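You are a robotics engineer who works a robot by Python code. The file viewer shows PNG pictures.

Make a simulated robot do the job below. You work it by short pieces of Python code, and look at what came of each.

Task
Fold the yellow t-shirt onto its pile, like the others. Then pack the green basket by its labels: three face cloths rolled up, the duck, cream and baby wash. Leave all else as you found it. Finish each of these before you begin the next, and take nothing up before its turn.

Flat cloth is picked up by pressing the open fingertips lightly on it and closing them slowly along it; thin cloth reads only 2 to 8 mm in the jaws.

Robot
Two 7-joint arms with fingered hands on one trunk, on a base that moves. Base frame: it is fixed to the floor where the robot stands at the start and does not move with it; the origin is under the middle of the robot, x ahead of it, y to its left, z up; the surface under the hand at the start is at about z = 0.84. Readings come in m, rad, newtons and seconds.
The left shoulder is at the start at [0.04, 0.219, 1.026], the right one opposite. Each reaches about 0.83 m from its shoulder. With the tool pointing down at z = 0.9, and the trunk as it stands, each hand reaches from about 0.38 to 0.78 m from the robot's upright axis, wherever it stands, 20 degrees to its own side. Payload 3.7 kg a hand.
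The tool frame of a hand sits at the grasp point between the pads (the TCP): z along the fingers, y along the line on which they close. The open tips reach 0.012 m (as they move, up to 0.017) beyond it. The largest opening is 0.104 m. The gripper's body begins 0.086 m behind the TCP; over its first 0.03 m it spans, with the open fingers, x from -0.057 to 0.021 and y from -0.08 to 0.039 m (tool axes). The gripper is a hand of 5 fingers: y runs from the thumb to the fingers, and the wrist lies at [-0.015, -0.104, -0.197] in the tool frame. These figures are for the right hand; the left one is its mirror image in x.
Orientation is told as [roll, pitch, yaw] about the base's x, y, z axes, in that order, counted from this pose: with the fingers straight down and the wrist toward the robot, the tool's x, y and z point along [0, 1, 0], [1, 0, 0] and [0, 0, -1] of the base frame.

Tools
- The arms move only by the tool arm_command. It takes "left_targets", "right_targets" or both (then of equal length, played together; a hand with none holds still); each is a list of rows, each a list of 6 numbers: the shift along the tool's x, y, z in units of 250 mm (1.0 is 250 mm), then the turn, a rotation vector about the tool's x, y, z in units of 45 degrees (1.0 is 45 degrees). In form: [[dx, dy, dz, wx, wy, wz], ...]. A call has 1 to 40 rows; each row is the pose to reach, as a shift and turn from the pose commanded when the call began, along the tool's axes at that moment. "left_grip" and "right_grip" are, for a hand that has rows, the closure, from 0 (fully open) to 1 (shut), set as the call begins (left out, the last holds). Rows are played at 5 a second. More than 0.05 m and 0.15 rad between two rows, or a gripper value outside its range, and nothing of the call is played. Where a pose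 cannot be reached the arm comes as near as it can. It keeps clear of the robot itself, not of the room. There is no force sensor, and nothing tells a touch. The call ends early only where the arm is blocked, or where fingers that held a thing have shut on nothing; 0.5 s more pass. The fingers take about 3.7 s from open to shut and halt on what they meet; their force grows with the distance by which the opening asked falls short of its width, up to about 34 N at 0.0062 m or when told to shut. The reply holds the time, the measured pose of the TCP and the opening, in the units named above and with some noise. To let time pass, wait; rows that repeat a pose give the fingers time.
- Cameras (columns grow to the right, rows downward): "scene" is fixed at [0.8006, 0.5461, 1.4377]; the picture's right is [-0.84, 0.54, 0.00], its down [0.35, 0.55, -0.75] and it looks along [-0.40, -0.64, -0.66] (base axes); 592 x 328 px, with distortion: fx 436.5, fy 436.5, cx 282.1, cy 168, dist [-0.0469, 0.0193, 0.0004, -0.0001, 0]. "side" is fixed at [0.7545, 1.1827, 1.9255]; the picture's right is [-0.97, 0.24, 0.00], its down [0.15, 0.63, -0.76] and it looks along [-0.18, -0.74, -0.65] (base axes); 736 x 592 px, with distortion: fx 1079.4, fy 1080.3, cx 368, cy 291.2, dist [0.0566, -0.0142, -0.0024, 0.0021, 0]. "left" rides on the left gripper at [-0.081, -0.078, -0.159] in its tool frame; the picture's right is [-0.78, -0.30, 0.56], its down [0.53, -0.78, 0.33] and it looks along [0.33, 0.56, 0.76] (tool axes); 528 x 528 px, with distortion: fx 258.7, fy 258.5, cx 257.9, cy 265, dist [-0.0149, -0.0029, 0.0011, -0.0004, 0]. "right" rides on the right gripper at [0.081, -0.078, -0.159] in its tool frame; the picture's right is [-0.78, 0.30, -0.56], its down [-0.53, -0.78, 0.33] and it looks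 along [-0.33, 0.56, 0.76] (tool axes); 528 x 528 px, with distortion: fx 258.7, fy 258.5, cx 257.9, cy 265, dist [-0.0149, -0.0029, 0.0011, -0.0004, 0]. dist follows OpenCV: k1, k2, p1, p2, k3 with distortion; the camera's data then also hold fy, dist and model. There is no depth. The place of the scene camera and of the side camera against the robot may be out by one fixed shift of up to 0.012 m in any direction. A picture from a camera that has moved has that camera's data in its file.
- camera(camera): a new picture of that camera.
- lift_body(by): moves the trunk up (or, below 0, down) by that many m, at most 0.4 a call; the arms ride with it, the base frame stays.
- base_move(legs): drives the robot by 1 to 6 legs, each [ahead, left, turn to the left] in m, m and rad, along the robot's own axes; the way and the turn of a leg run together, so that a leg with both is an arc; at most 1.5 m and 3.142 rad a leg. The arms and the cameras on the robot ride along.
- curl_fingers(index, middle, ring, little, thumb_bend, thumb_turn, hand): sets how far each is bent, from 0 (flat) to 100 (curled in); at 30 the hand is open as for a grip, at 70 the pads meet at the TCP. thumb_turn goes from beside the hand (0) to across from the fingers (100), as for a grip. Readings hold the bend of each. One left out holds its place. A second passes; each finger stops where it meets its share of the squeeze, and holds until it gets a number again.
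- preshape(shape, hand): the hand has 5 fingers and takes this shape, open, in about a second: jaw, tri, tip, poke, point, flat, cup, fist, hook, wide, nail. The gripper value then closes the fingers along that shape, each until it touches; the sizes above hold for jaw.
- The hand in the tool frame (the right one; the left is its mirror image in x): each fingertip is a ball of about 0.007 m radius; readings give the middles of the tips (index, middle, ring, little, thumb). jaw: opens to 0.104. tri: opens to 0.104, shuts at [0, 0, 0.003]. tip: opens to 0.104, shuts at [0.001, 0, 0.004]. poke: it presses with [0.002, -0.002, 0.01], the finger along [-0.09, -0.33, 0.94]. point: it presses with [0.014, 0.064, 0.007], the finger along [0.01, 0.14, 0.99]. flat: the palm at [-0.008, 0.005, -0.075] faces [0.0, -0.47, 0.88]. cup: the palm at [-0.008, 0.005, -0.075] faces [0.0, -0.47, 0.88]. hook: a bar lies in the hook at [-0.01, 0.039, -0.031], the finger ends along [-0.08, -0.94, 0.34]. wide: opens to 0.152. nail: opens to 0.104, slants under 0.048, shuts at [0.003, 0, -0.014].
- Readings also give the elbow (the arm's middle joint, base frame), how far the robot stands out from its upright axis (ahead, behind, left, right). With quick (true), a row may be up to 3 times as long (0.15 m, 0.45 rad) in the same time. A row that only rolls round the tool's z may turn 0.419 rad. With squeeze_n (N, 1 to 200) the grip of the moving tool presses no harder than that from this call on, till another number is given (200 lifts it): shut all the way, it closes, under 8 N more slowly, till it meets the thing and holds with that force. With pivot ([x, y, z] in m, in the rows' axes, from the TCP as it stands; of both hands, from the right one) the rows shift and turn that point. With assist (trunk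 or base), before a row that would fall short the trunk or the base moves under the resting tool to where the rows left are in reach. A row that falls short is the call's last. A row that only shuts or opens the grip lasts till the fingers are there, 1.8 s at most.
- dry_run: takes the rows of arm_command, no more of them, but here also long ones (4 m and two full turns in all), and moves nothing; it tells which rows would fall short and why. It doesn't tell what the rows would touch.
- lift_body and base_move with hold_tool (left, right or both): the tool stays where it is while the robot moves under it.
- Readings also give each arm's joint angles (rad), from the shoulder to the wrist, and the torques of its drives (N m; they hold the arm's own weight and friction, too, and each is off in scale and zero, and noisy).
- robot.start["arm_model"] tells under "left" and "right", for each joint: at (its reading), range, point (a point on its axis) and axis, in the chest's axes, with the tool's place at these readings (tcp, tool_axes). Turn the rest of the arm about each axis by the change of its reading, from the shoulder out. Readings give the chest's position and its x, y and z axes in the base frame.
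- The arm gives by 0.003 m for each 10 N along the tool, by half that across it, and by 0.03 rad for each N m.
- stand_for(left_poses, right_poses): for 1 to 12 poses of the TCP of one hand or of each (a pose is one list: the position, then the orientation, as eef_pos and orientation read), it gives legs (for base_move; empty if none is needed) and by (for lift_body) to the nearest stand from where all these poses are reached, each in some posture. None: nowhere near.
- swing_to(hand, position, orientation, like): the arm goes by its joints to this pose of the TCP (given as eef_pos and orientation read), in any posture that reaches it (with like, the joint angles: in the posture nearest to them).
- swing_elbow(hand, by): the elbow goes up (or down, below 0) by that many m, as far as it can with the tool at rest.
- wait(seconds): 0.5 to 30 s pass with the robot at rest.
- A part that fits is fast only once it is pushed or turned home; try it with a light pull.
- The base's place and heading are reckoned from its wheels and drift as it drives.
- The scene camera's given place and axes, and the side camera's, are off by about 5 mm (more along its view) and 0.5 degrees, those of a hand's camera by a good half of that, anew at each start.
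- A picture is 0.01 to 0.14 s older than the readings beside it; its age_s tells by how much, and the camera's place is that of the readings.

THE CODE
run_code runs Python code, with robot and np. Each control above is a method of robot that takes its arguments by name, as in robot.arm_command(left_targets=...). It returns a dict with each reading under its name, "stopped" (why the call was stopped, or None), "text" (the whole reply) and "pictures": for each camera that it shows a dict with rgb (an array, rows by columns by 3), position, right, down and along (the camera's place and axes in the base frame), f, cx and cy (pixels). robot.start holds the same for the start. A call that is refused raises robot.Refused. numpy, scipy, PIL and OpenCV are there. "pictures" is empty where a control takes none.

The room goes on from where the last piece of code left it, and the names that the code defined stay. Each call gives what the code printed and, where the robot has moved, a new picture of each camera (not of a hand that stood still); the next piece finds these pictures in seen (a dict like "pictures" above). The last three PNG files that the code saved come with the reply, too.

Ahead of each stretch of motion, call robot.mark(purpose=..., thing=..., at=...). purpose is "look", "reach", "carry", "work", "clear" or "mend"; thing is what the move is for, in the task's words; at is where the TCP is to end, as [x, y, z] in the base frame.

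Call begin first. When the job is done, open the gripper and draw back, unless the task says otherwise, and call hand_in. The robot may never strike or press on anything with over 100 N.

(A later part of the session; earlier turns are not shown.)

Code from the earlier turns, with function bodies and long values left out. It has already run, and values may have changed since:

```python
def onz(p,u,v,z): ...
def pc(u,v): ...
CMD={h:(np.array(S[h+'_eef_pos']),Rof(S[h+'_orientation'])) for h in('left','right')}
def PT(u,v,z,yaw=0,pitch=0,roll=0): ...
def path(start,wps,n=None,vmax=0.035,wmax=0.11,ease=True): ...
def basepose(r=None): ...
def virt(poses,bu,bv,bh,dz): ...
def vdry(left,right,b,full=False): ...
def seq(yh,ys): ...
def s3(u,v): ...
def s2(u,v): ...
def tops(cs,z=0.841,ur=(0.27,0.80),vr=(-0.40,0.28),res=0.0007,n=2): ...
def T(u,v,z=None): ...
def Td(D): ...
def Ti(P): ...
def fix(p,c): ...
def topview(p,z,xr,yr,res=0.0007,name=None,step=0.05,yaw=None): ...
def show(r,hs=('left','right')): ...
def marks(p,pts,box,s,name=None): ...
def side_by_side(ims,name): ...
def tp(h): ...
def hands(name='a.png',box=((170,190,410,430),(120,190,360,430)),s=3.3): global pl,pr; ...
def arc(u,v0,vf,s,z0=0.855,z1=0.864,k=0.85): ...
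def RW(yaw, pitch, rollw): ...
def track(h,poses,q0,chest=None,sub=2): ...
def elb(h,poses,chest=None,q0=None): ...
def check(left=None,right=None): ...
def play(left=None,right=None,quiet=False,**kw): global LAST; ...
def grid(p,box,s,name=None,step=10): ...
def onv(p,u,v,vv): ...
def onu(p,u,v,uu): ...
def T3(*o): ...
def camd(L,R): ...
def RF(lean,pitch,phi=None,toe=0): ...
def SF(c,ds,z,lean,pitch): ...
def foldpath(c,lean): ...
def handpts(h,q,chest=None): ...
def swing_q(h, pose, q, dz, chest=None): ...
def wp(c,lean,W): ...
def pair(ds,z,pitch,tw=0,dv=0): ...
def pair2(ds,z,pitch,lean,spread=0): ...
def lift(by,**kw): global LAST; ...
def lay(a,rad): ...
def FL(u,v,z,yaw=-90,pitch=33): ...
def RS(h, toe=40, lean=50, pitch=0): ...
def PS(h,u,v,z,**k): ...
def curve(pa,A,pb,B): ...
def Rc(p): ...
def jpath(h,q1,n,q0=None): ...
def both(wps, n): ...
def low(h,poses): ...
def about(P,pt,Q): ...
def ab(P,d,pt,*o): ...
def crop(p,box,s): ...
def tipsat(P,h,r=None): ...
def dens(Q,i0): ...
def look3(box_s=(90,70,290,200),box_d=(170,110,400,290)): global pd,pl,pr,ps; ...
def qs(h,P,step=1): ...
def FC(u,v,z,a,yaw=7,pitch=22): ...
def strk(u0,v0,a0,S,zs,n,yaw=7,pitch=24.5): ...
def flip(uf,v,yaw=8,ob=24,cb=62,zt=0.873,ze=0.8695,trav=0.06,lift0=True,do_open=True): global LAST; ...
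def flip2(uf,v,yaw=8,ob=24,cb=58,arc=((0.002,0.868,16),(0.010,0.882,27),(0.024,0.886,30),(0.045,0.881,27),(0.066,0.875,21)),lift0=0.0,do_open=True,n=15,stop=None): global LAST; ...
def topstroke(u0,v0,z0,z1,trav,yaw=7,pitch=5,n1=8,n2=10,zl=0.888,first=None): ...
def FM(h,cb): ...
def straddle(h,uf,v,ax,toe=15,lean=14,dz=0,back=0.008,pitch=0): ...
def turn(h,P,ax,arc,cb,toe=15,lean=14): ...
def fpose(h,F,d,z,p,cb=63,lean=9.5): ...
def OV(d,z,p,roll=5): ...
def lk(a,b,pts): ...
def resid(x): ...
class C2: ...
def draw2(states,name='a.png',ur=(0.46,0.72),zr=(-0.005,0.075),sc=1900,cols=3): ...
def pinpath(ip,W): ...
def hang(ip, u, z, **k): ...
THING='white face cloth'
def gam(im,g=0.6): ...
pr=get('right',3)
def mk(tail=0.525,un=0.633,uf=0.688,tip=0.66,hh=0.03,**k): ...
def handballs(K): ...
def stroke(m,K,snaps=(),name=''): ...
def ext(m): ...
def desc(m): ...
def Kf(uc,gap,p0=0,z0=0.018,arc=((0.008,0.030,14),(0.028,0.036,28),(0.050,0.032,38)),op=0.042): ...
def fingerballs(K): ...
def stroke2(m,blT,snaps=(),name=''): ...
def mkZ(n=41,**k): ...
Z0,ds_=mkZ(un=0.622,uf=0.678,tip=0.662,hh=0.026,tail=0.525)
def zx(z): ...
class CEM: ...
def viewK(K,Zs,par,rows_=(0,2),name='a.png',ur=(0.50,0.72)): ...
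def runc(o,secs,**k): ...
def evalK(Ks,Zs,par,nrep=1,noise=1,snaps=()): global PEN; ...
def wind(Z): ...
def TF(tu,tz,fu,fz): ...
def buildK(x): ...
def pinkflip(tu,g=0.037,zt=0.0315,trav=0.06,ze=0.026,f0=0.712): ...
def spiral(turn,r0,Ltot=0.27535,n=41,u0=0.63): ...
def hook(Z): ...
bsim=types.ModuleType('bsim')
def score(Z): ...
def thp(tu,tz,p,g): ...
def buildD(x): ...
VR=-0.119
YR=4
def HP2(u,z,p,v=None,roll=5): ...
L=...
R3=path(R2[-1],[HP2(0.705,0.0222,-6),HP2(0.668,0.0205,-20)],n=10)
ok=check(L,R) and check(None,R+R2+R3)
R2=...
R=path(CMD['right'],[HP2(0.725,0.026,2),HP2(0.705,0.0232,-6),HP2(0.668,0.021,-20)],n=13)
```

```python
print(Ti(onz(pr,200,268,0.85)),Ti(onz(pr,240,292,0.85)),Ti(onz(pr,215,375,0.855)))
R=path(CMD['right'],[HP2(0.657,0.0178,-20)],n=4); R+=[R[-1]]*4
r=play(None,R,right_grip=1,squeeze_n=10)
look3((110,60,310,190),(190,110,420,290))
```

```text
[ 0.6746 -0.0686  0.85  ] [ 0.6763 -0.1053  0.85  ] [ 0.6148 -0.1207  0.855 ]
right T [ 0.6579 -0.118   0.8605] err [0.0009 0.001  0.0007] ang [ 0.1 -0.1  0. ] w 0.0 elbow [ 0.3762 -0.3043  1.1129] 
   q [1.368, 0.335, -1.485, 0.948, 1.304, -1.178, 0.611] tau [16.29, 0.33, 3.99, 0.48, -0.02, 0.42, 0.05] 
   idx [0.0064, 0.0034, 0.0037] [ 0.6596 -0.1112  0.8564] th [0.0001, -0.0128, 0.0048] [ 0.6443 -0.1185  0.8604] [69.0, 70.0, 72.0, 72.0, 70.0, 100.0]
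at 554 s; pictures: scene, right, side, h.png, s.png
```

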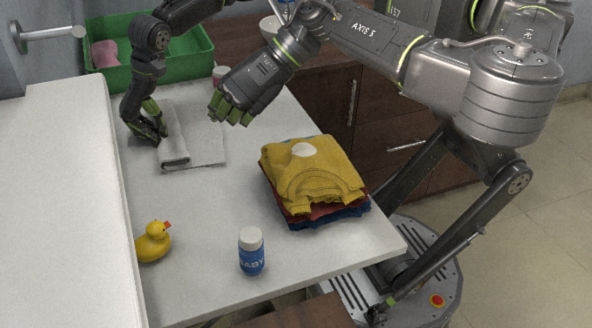

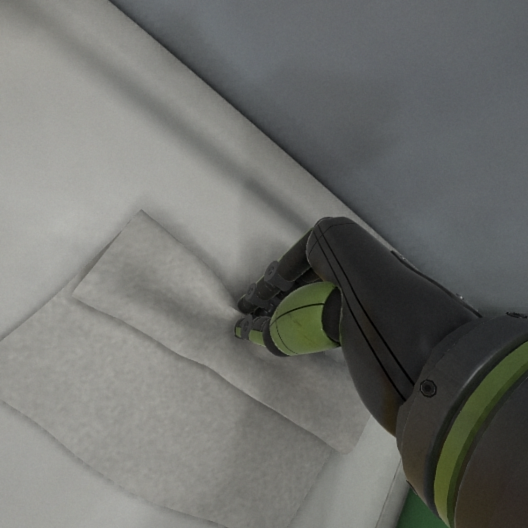

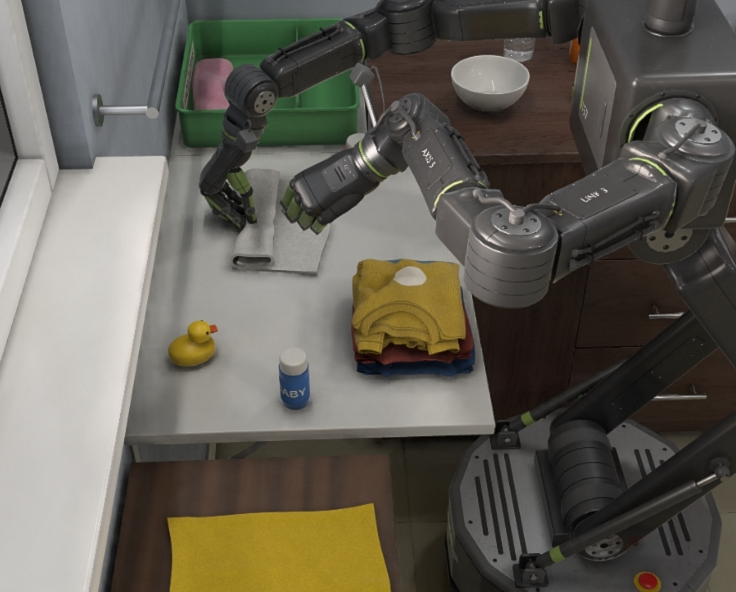

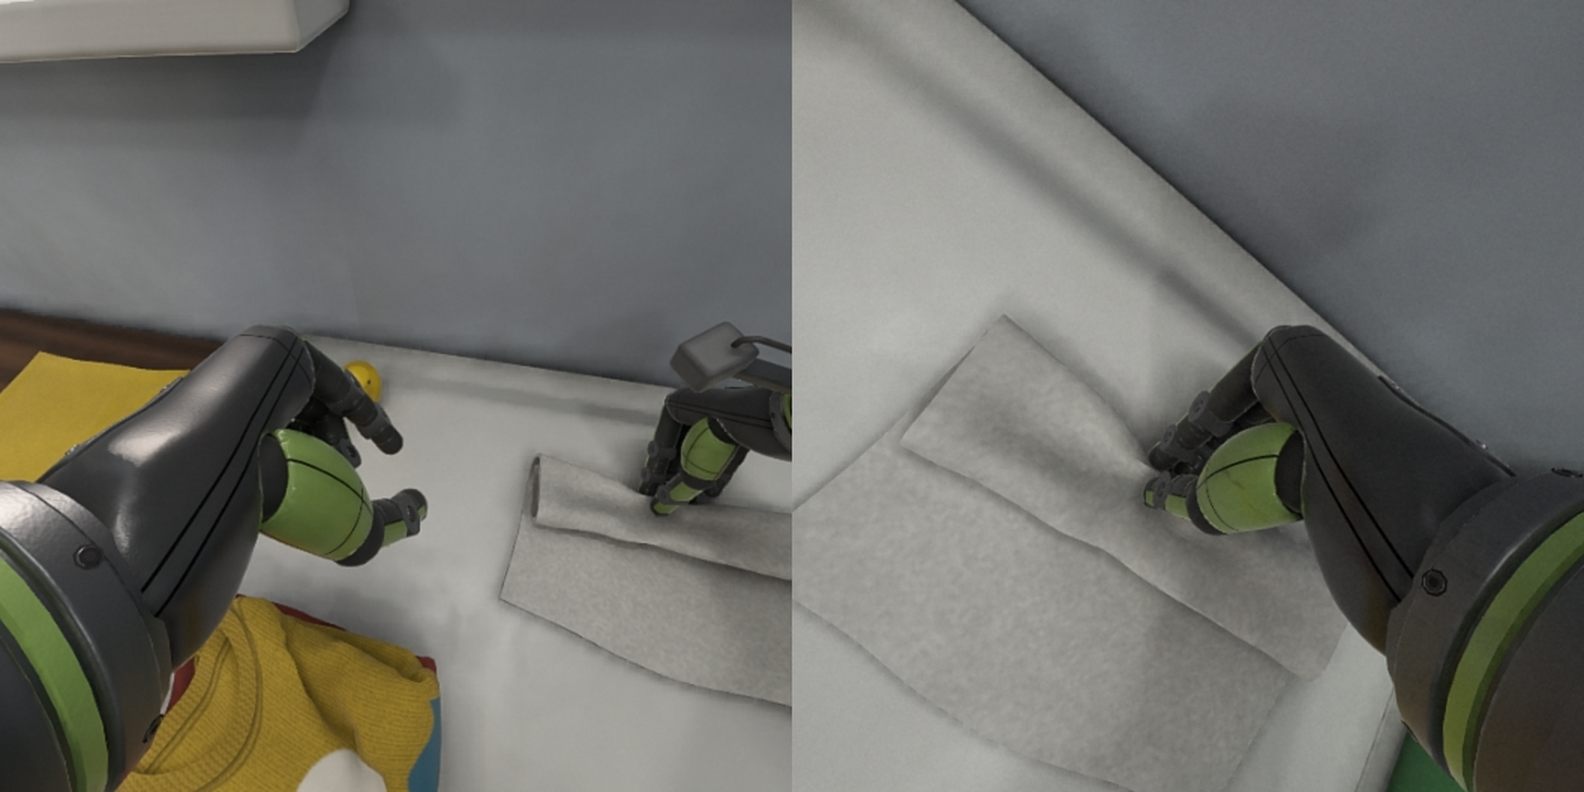

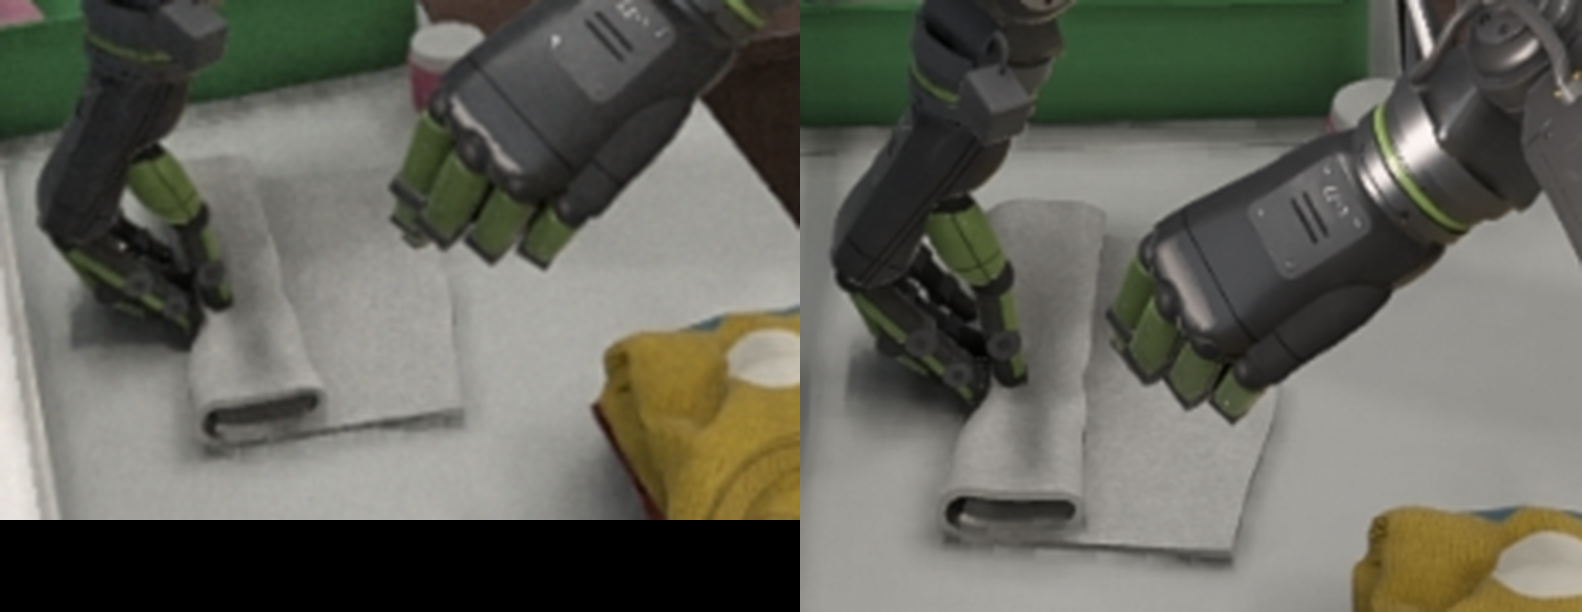

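```python
R=path(CMD['right'],[HP2(0.650,0.030,-14),HP2(0.632,0.043,-2)],n=6)
r=play(None,R)
look3((110,60,310,190),(190,110,420,290))
```

```text
right T [ 0.6323 -0.1183  0.8849] err [ 0.0003  0.0007 -0.0001] ang [ 0.1 -0.  -0. ] w 0.0 elbow [ 0.344  -0.3792  1.114 ] 
   q [1.349, 0.592, -1.52, 1.513, 0.925, -1.051, 1.033] tau [15.01, 1.01, 6.35, 1.1, -0.49, 0.64, 0.1] 
   idx [0.0052, 0.0034, 0.0041] [ 0.6352 -0.1125  0.8812] th [-0.0009, -0.0128, 0.005] [ 0.6194 -0.1196  0.8803] [69.0, 70.0, 72.0, 72.0, 70.0, 100.0]
at 556 s; pictures: scene, right, side, h.png, s.png
```

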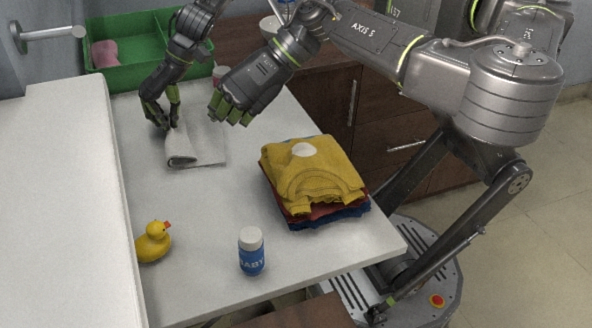

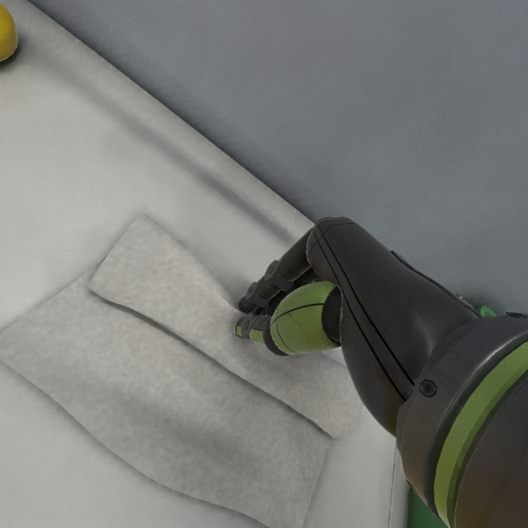

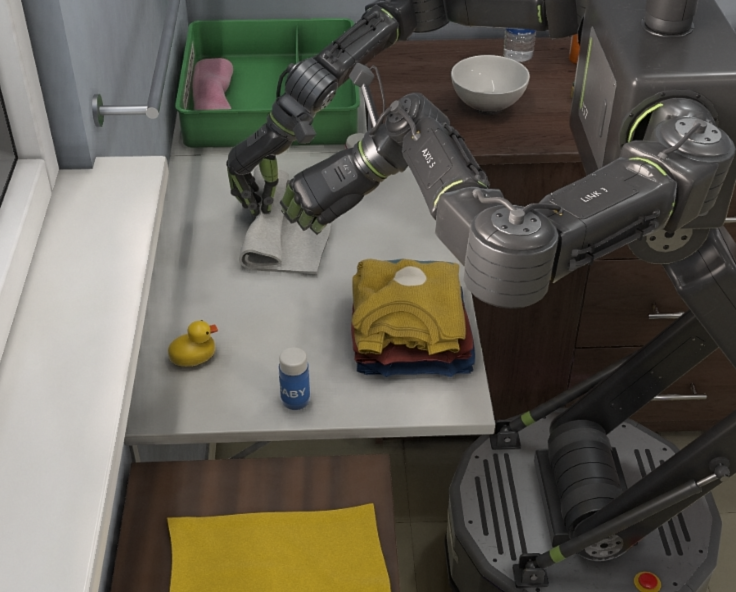

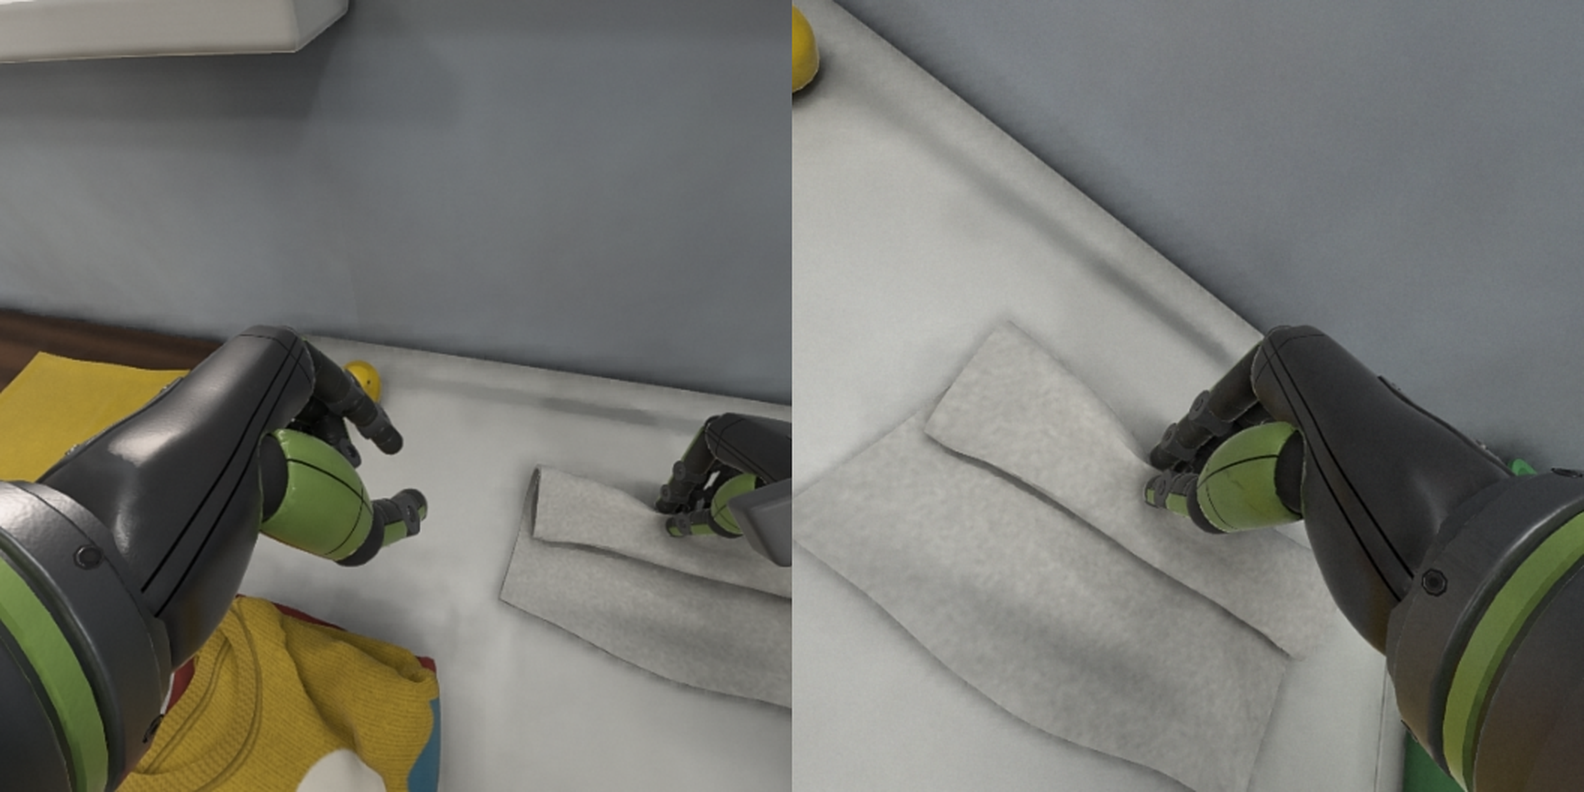

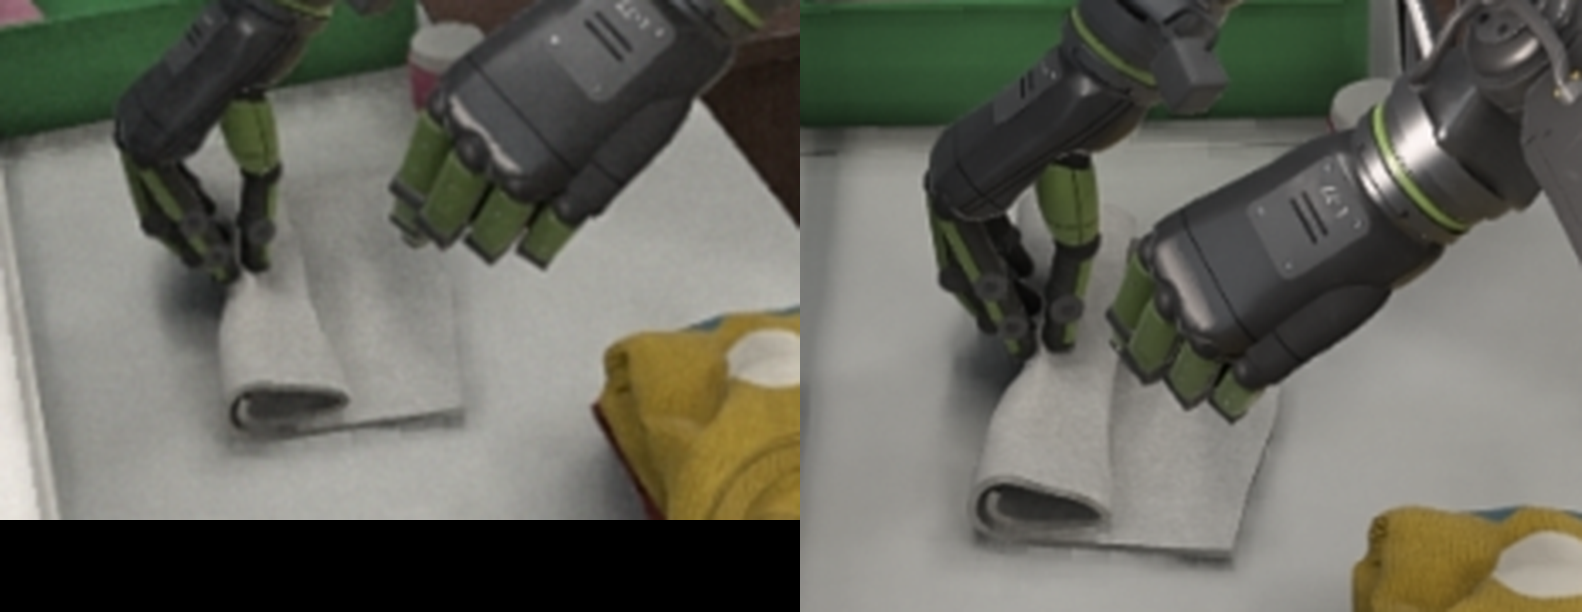

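```python
R=path(CMD['right'],[HP2(0.605,0.046,10),HP2(0.575,0.042,22),HP2(0.556,0.034,30)],n=10)
elb('right',R); r=play(None,R)
look3((110,60,310,190),(190,110,420,290))
```

```text
right elbow lowest [ 0.2766 -0.4361  1.0501] last [ 0.2766 -0.4361  1.0501] v range -0.4361 -0.3871 wrist last [ 0.3706 -0.1641  0.9927] maxerr 0.0000 q [ 1.02  0.81 -1.57  2.06 -0.16 -1.12  1.65]
right T [ 0.5564 -0.118   0.8758] err [ 0.0004  0.001  -0.0002] ang [ 0.1  0.3 -0. ] w 0.0 elbow [ 0.2764 -0.4351  1.0539] 
   q [1.037, 0.81, -1.585, 2.063, -0.154, -1.126, 1.656] tau [11.62, 2.12, 5.43, 2.27, -0.99, 0.14, 0.02] 
   idx [0.0049, 0.0055, 0.005] [ 0.5631 -0.1122  0.8746] th [-0.0009, -0.0128, 0.005] [ 0.5479 -0.119   0.8651] [68.0, 70.0, 72.0, 72.0, 70.0, 100.0]
at 559 s; pictures: scene, right, side, h.png, s.png
```

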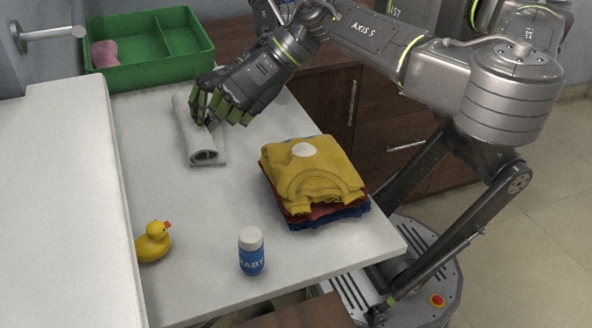

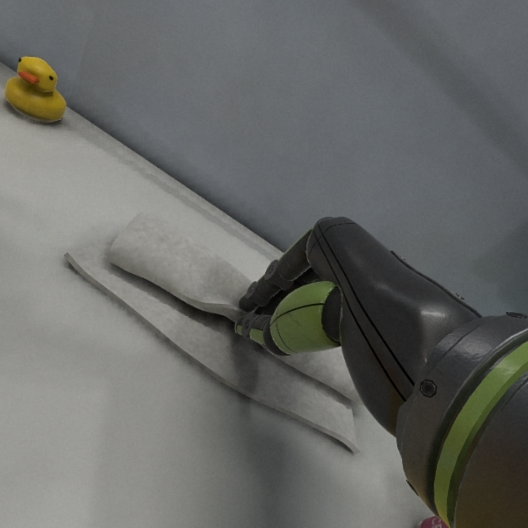

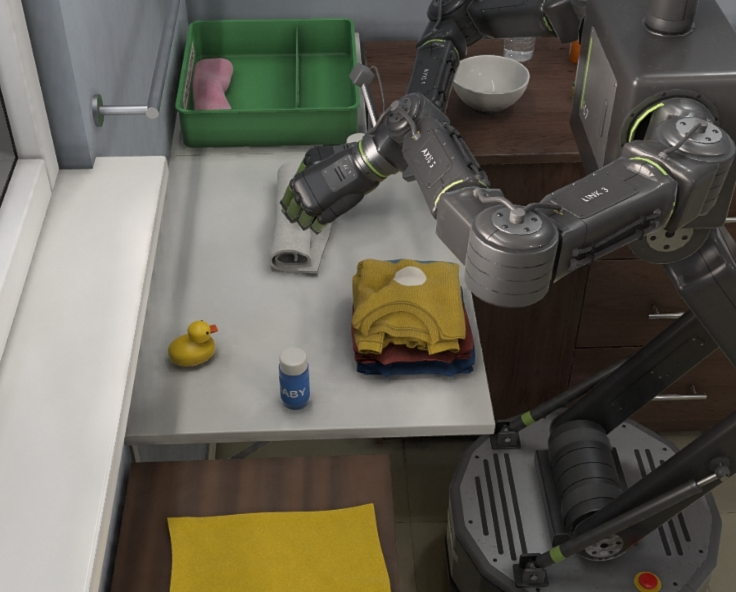

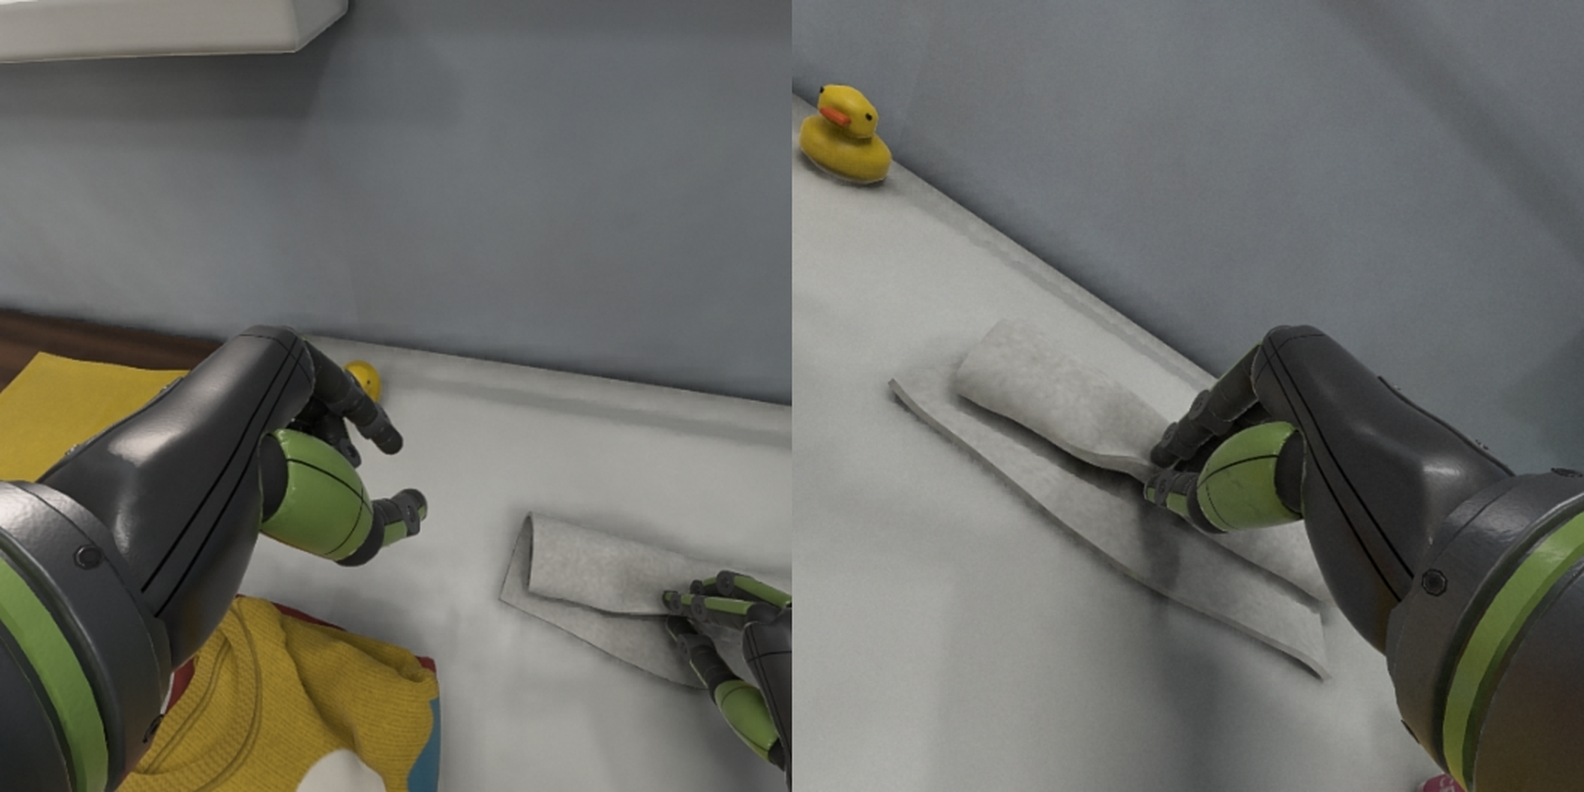

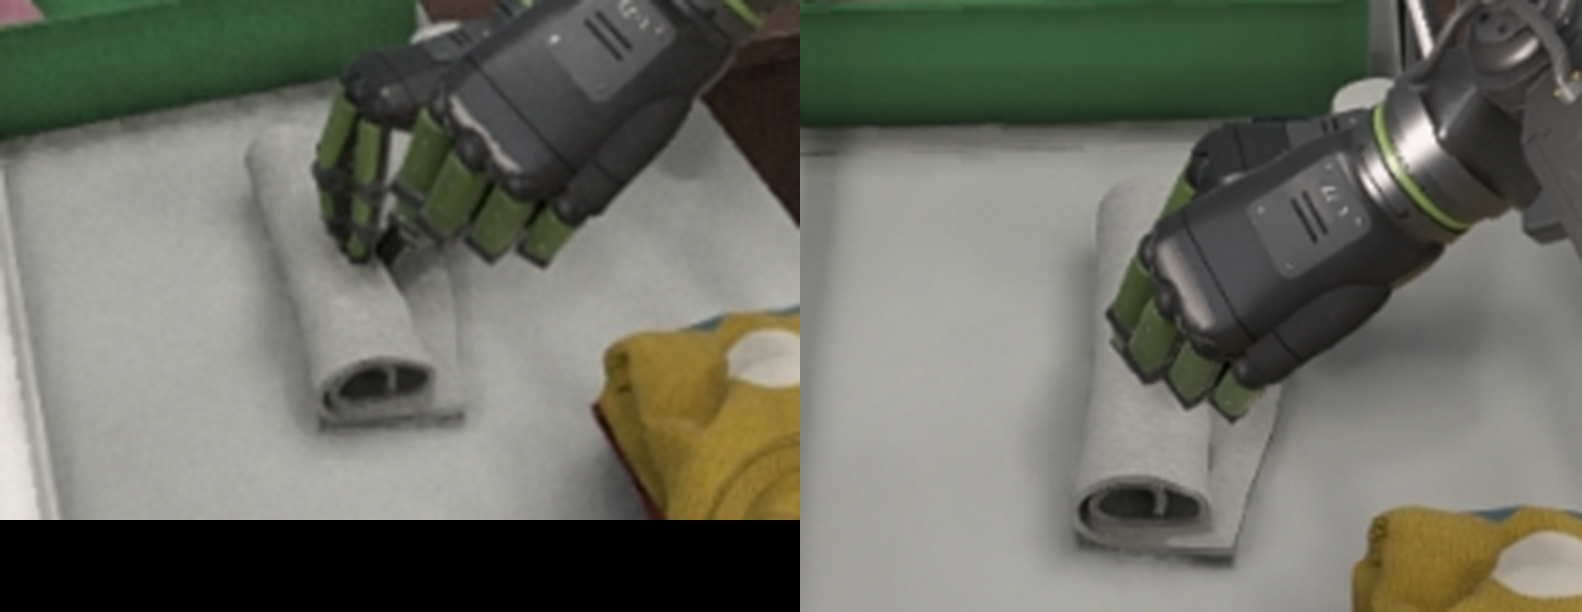

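```python
R=path(CMD['right'],[HP2(0.548,0.028,26),HP2(0.539,0.0265,20)],n=5)
r=play(None,R,quiet=True,right_grip=0.7); print(r['right_width'],tipsat(CMD['right'],'right')[[1,4]])
R=path(CMD['right'],[HP2(0.539,0.048,16),HP2(0.56,0.062,0),HP2(0.582,0.062,-12)],n=9)
r=play(None,R,right_grip=0.3)
look3((110,60,310,190),(190,110,420,290))
```

```text
0.0303 [[ 0.563  -0.1276  0.8713]
 [ 0.5174 -0.1203  0.858 ]]
right T [ 0.5832 -0.1173  0.905 ] err [0.0012 0.0017 0.001 ] ang [0.1 0.  0.1] w 0.074 elbow [ 0.3416 -0.3868  1.126 ] 
   q [1.388, 0.62, -1.48, 1.604, 1.107, -1.237, 1.004] tau [14.65, 1.41, 6.08, 0.77, -0.46, 0.58, 0.11] 
   idx [0.0056, 0.0433, 0.004] [ 0.6243 -0.1084  0.8926] th [-0.0005, -0.0437, 0.0027] [ 0.54   -0.1206  0.9114] [42.0, 42.0, 42.0, 42.0, 41.0, 99.0]
at 562 s; pictures: scene, right, side, h.png, s.png
```

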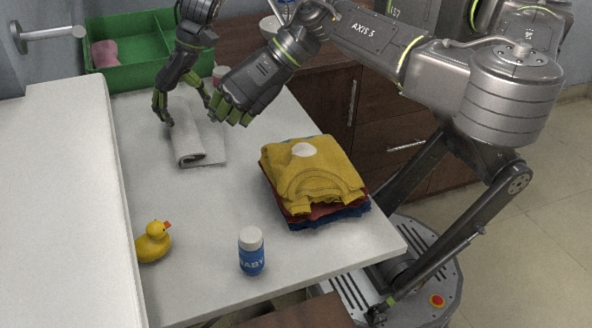

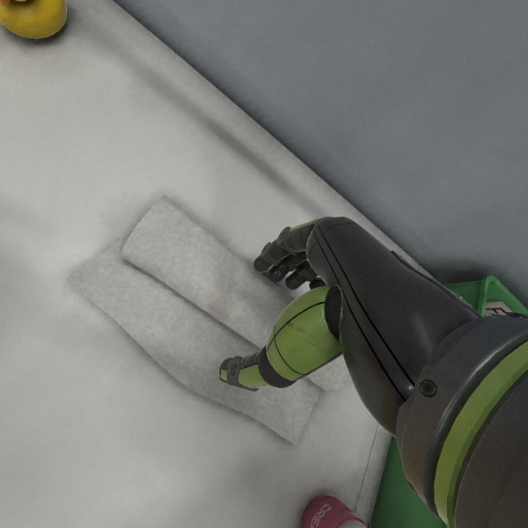

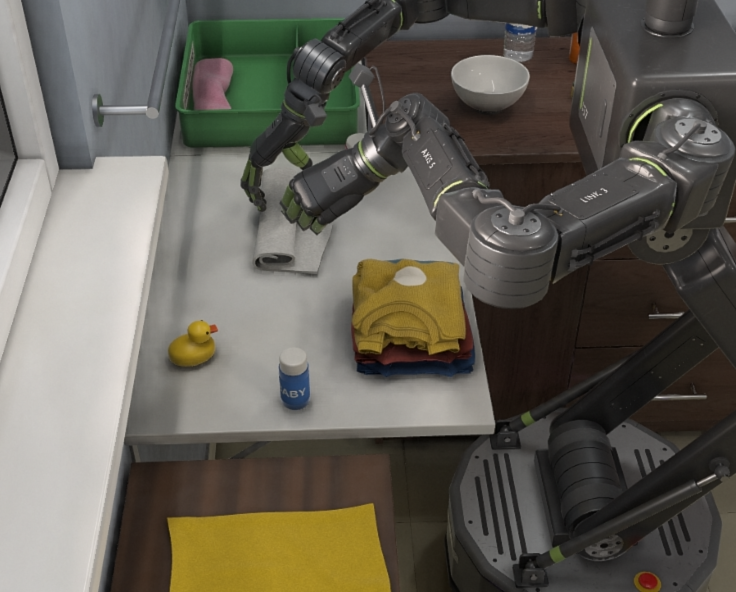

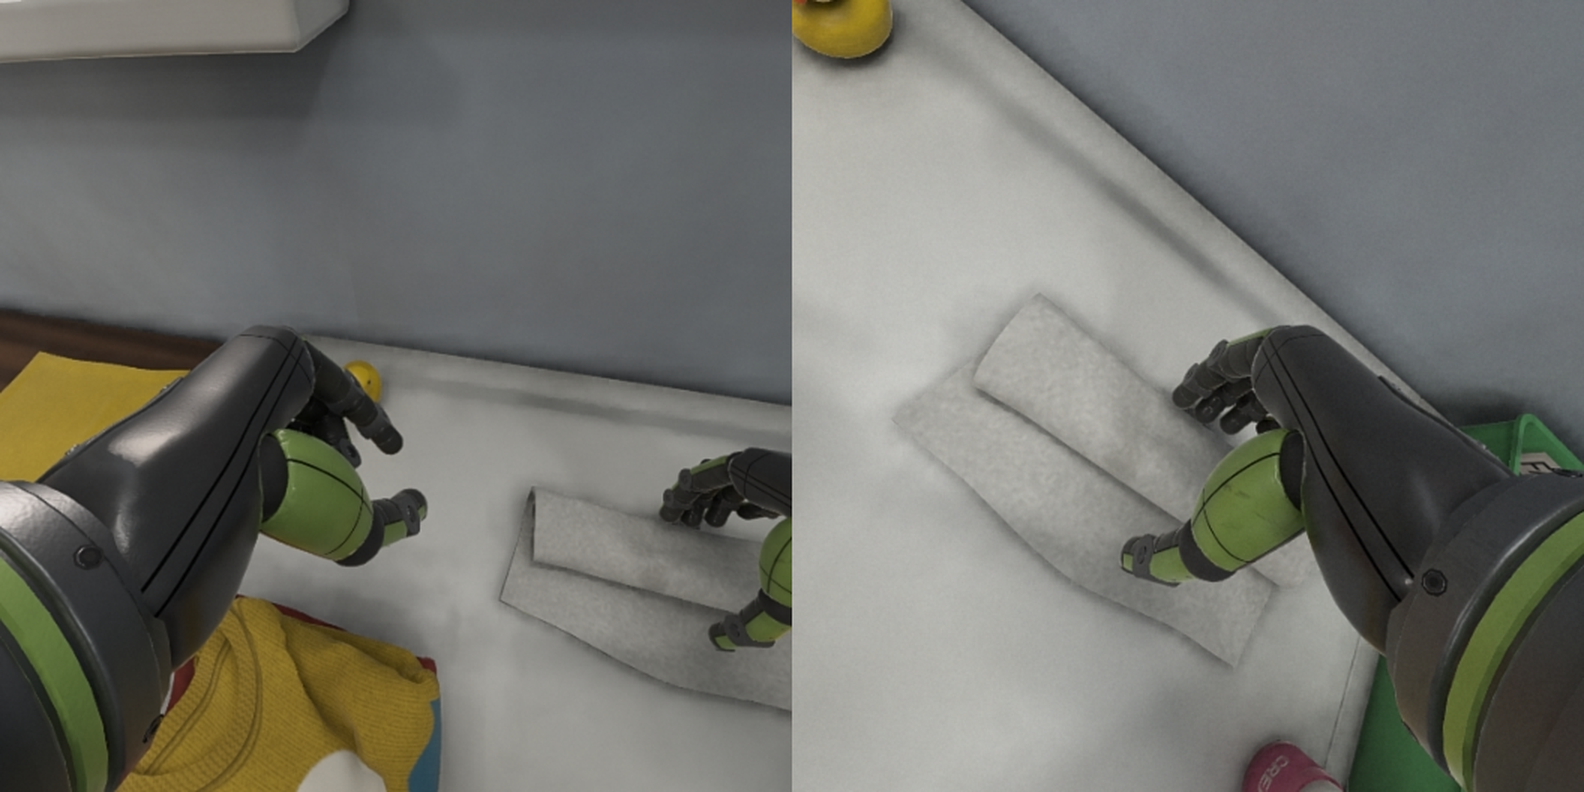

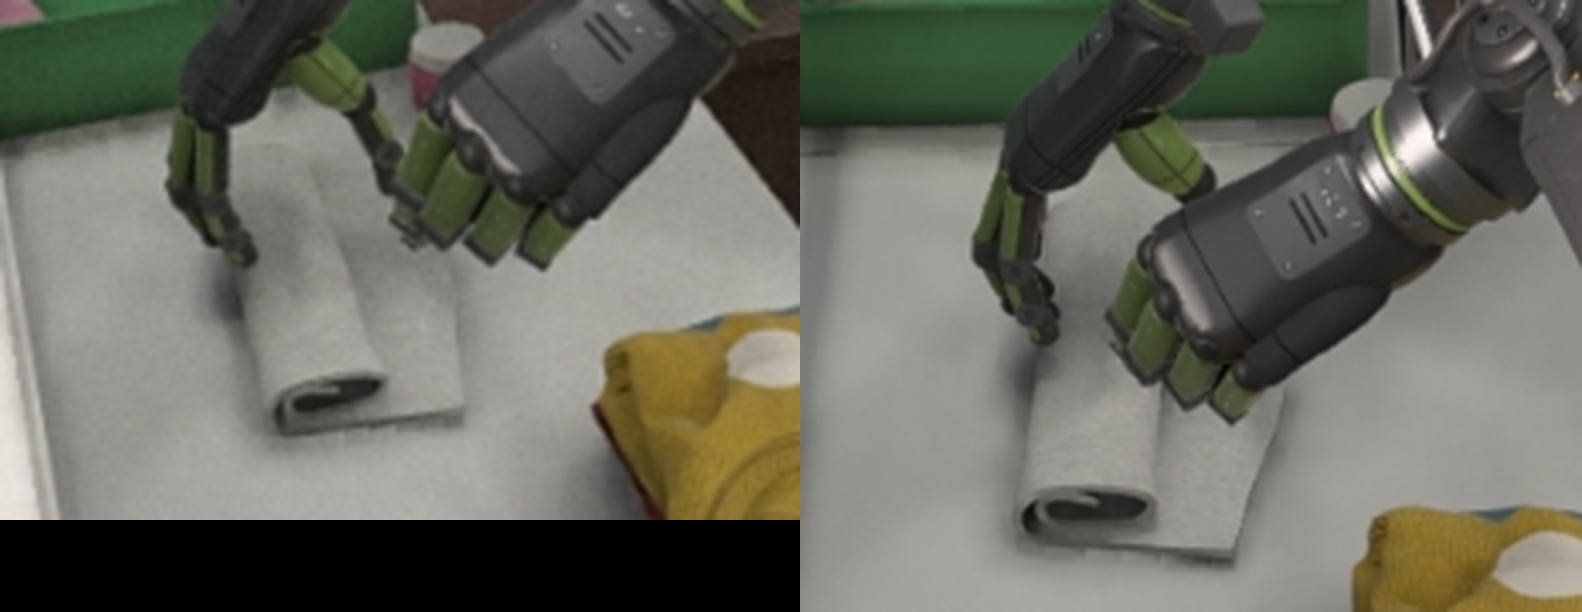

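```python
print('far',Ti(onz(pr,200,232,0.855)),'near',Ti(onz(pr,215,320,0.853)),Ti(onz(pr,125,258,0.853)),Ti(onz(pr,325,392,0.853)),'tail',Ti(onz(pr,68,280,0.843)),Ti(onz(pr,185,387,0.843)),Ti(onz(pr,296,445,0.843)))
VAR2=np.array([(0.015,0.25,0.6,1.0),(0.0158,0.35,0.8,1.0),(0.0163,0.25,0.6,0.8),(0.0155,0.4,0.45,1.2)])
Z2,_=bsim.sim(np.tile(spiral(600,0.0158),(4,1)),ds_,*VAR2.T,2.0); m_=bsim.meas(Z2); Z2+=(0.638-(m_[3]+m_[1]/2))[:,None]; print(np.round(bsim.meas(Z2),3))
def buildE(x):
    z1,u2,z2,u3,z3,g3,du4,z4,p4,u5,z5,p5,u6,z6,p6=x; g=0.029
    W=[thp(0.648,0.025,0,g),thp(0.63,z1,-8,g),thp(u2,z2,-20,g),thp(u3,z3,-20,g3),thp(u3+du4,z4,p4,g3),thp(u5,z5,p5,g3),thp(u6,z6,p6,g3+0.012)]
    return buildK(W)
def score2(Z):
    tu,w,tail,u=bsim.meas(Z); s_=np.minimum(tu,740)/180+np.minimum(wind(Z),740)/360-25*np.maximum(w-0.06,0)-600*np.maximum(PEN[:,0]-0.003,0)
    return np.nan_to_num(s_,nan=0)
xE=[0.029,0.586,0.032,0.587,0.024,0.0165,-0.018,0.043,-4,0.49,0.028,28,0.47,0.016,20]
Z1=viewK(buildE(xE),Z2,VAR2,ur=(0.44,0.66),name='b.png')
o5=CEM(xE,(0.002,0.005,0.0015,0.004,0.0015,0.001,0.006,0.003,6,0.007,0.003,7,0.007,0.002,7),Z2,VAR2,build=buildE,sc=score2)
runc(o5,80,P=48,el=10,nrep=1); print(o5.m.round(4)); Z1=viewK(buildE(o5.m),Z2,VAR2,ur=(0.44,0.66))
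```

```text
far [ 0.6309 -0.0521  0.855 ] near [ 0.5698 -0.1075  0.853 ] [ 0.5742 -0.0153  0.853 ] [ 0.5658 -0.2452  0.853 ] tail [0.538  0.0088 0.843 ] [ 0.5104 -0.1166  0.843 ] [ 0.51   -0.2421  0.843 ]
[[5.58109e+02 5.67863e+02 4.58153e+02 5.35379e+02]
 [6.40000e-02 6.50000e-02 6.20000e-02 6.40000e-02]
 [4.50000e-02 4.80000e-02 7.20000e-02 5.80000e-02]
 [6.06000e-01 6.06000e-01 6.07000e-01 6.06000e-01]]
[[ 6.770e-01  2.850e-02  0.000e+00 -2.900e-02  2.900e-02]
 [ 6.592e-01  2.840e-02 -8.000e+00 -2.900e-02  2.900e-02]
 [ 6.144e-01  2.540e-02 -2.000e+01 -2.900e-02  2.900e-02]
 [ 6.037e-01  2.160e-02 -2.000e+01 -1.650e-02  1.650e-02]
 [ 5.857e-01  4.530e-02 -4.000e+00 -1.650e-02  1.650e-02]
 [ 5.029e-01  3.880e-02  2.800e+01 -1.650e-02  1.650e-02]
 [ 4.956e-01  2.900e-02  2.000e+01 -2.850e-02  2.850e-02]]
[[5.50886e+02 5.57704e+02 3.60309e+02 3.60016e+02]
 [6.90000e-02 6.90000e-02 6.40000e-02 7.00000e-02]
 [3.20000e-02 3.10000e-02 1.15000e-01 1.01000e-01]
 [5.94000e-01 5.91000e-01 6.15000e-01 6.12000e-01]]
3.85/4.05/4.27 4.32/4.34/4.38 4.14/4.24/4.35 4.36/4.43/4.96 4.39/4.33/4.39 4.72/4.82/5.05 4.34/4.33/4.37 4.27/4.35/4.40 5.05/5.06/5.09 4.77/5.16/5.51 4.27/4.55/4.87 
[ 3.18000e-02  5.83500e-01  3.02000e-02  5.89000e-01  2.25000e-02
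  1.41000e-02 -1.56000e-02  4.89000e-02 -1.35279e+01  4.86700e-01
  2.92000e-02  2.41572e+01  4.69800e-01  1.14000e-02  1.53108e+01]
[[ 6.77000e-01  2.85000e-02  0.00000e+00 -2.90000e-02  2.90000e-02]
 [ 6.59200e-01  3.13000e-02 -8.00000e+00 -2.90000e-02  2.90000e-02]
 [ 6.12000e-01  2.35000e-02 -2.00000e+01 -2.90000e-02  2.90000e-02]
 [ 6.03400e-01  2.10000e-02 -2.00000e+01 -1.41000e-02  1.41000e-02]
 [ 5.87900e-01  4.90000e-02 -1.35279e+01 -1.41000e-02  1.41000e-02]
 [ 4.98100e-01  3.81000e-02  2.41572e+01 -1.41000e-02  1.41000e-02]
 [ 4.94000e-01  2.38000e-02  1.53108e+01 -2.61000e-02  2.61000e-02]]
[[ 7.24292e+02  7.38523e+02  3.59982e+02  3.59734e+02]
 [ 7.30000e-02  7.30000e-02  6.90000e-02  8.10000e-02]
 [-4.50000e-02 -4.50000e-02  9.90000e-02  6.90000e-02]
 [ 5.09000e-01  5.19000e-01  6.02000e-01  5.88000e-01]]
at 562 s; pictures: b.png, a.png
```

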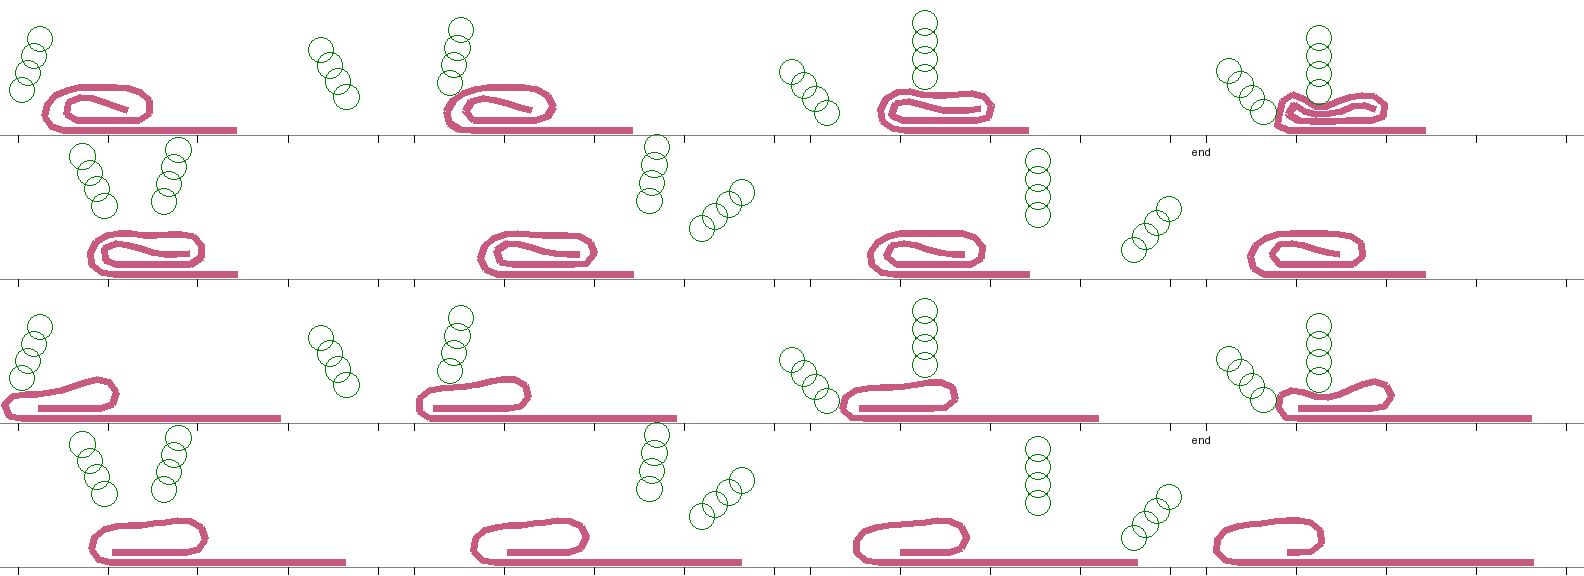

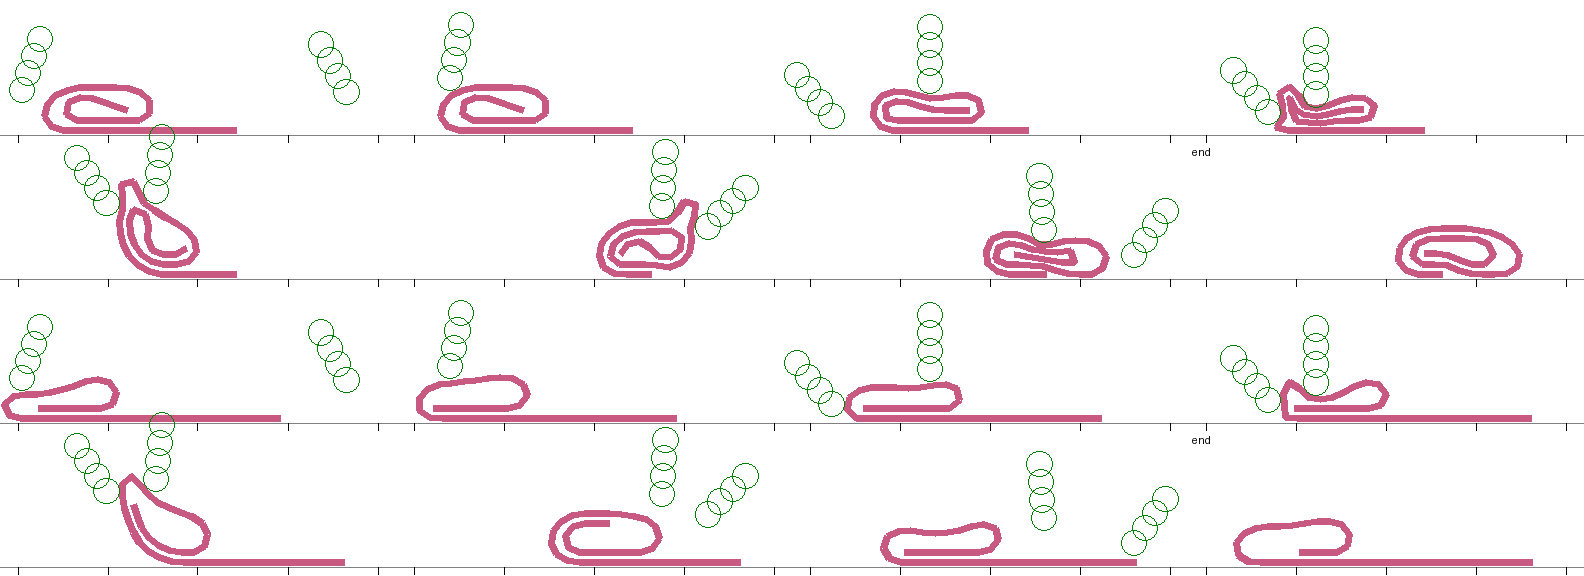

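```python
def TP(tu,tz,p,g,**k):
    u,z,p,g=thp(tu,tz,p,g); return HP2(u,z,p,**k)
g_=0.029
R=path(CMD['right'],[TP(0.60,0.062,-6,g_),TP(0.640,0.052,0,g_),TP(0.646,0.030,0,g_),TP(0.628,0.0295,-8,g_),TP(0.585,0.0315,-20,g_)],n=19)
if check(None,R):
    r=play(None,R,right_grip=0.585)
    print(tipsat(CMD['right'],'right'))
    look3((110,60,310,190),(190,110,420,290))
```

```text
right elbow lowest [ 0.3587 -0.3517  1.1042] last [ 0.3634 -0.3447  1.1105] v range -0.385 -0.3439 wrist last [ 0.5843 -0.1532  1.086 ] maxerr 0.0000 q [ 1.35  0.47 -1.48  1.25  1.24 -1.23  0.78]
every row is in reach
right T [ 0.6137 -0.1179  0.8676] err [0.0002 0.0011 0.0007] ang [-0.2  0.1 -0.1] w 0.0422 elbow [ 0.3613 -0.3443  1.1129] 
   q [1.356, 0.466, -1.484, 1.253, 1.237, -1.234, 0.791] tau [16.07, 1.45, 5.43, 0.79, -0.2, 0.41, 0.04] 
   idx [0.0062, 0.0276, 0.0039] [ 0.638  -0.1098  0.8549] th [-0.0004, -0.0289, 0.0025] [ 0.5858 -0.12    0.8752] [54.0, 53.0, 53.0, 53.0, 55.0, 100.0]
[[ 0.6377 -0.1108  0.8543]
 [ 0.64   -0.1278  0.8522]
 [ 0.6421 -0.1439  0.8548]
 [ 0.649  -0.1598  0.8637]
 [ 0.5855 -0.1211  0.8744]]
at 567 s; pictures: scene, right, side, h.png, s.png
```

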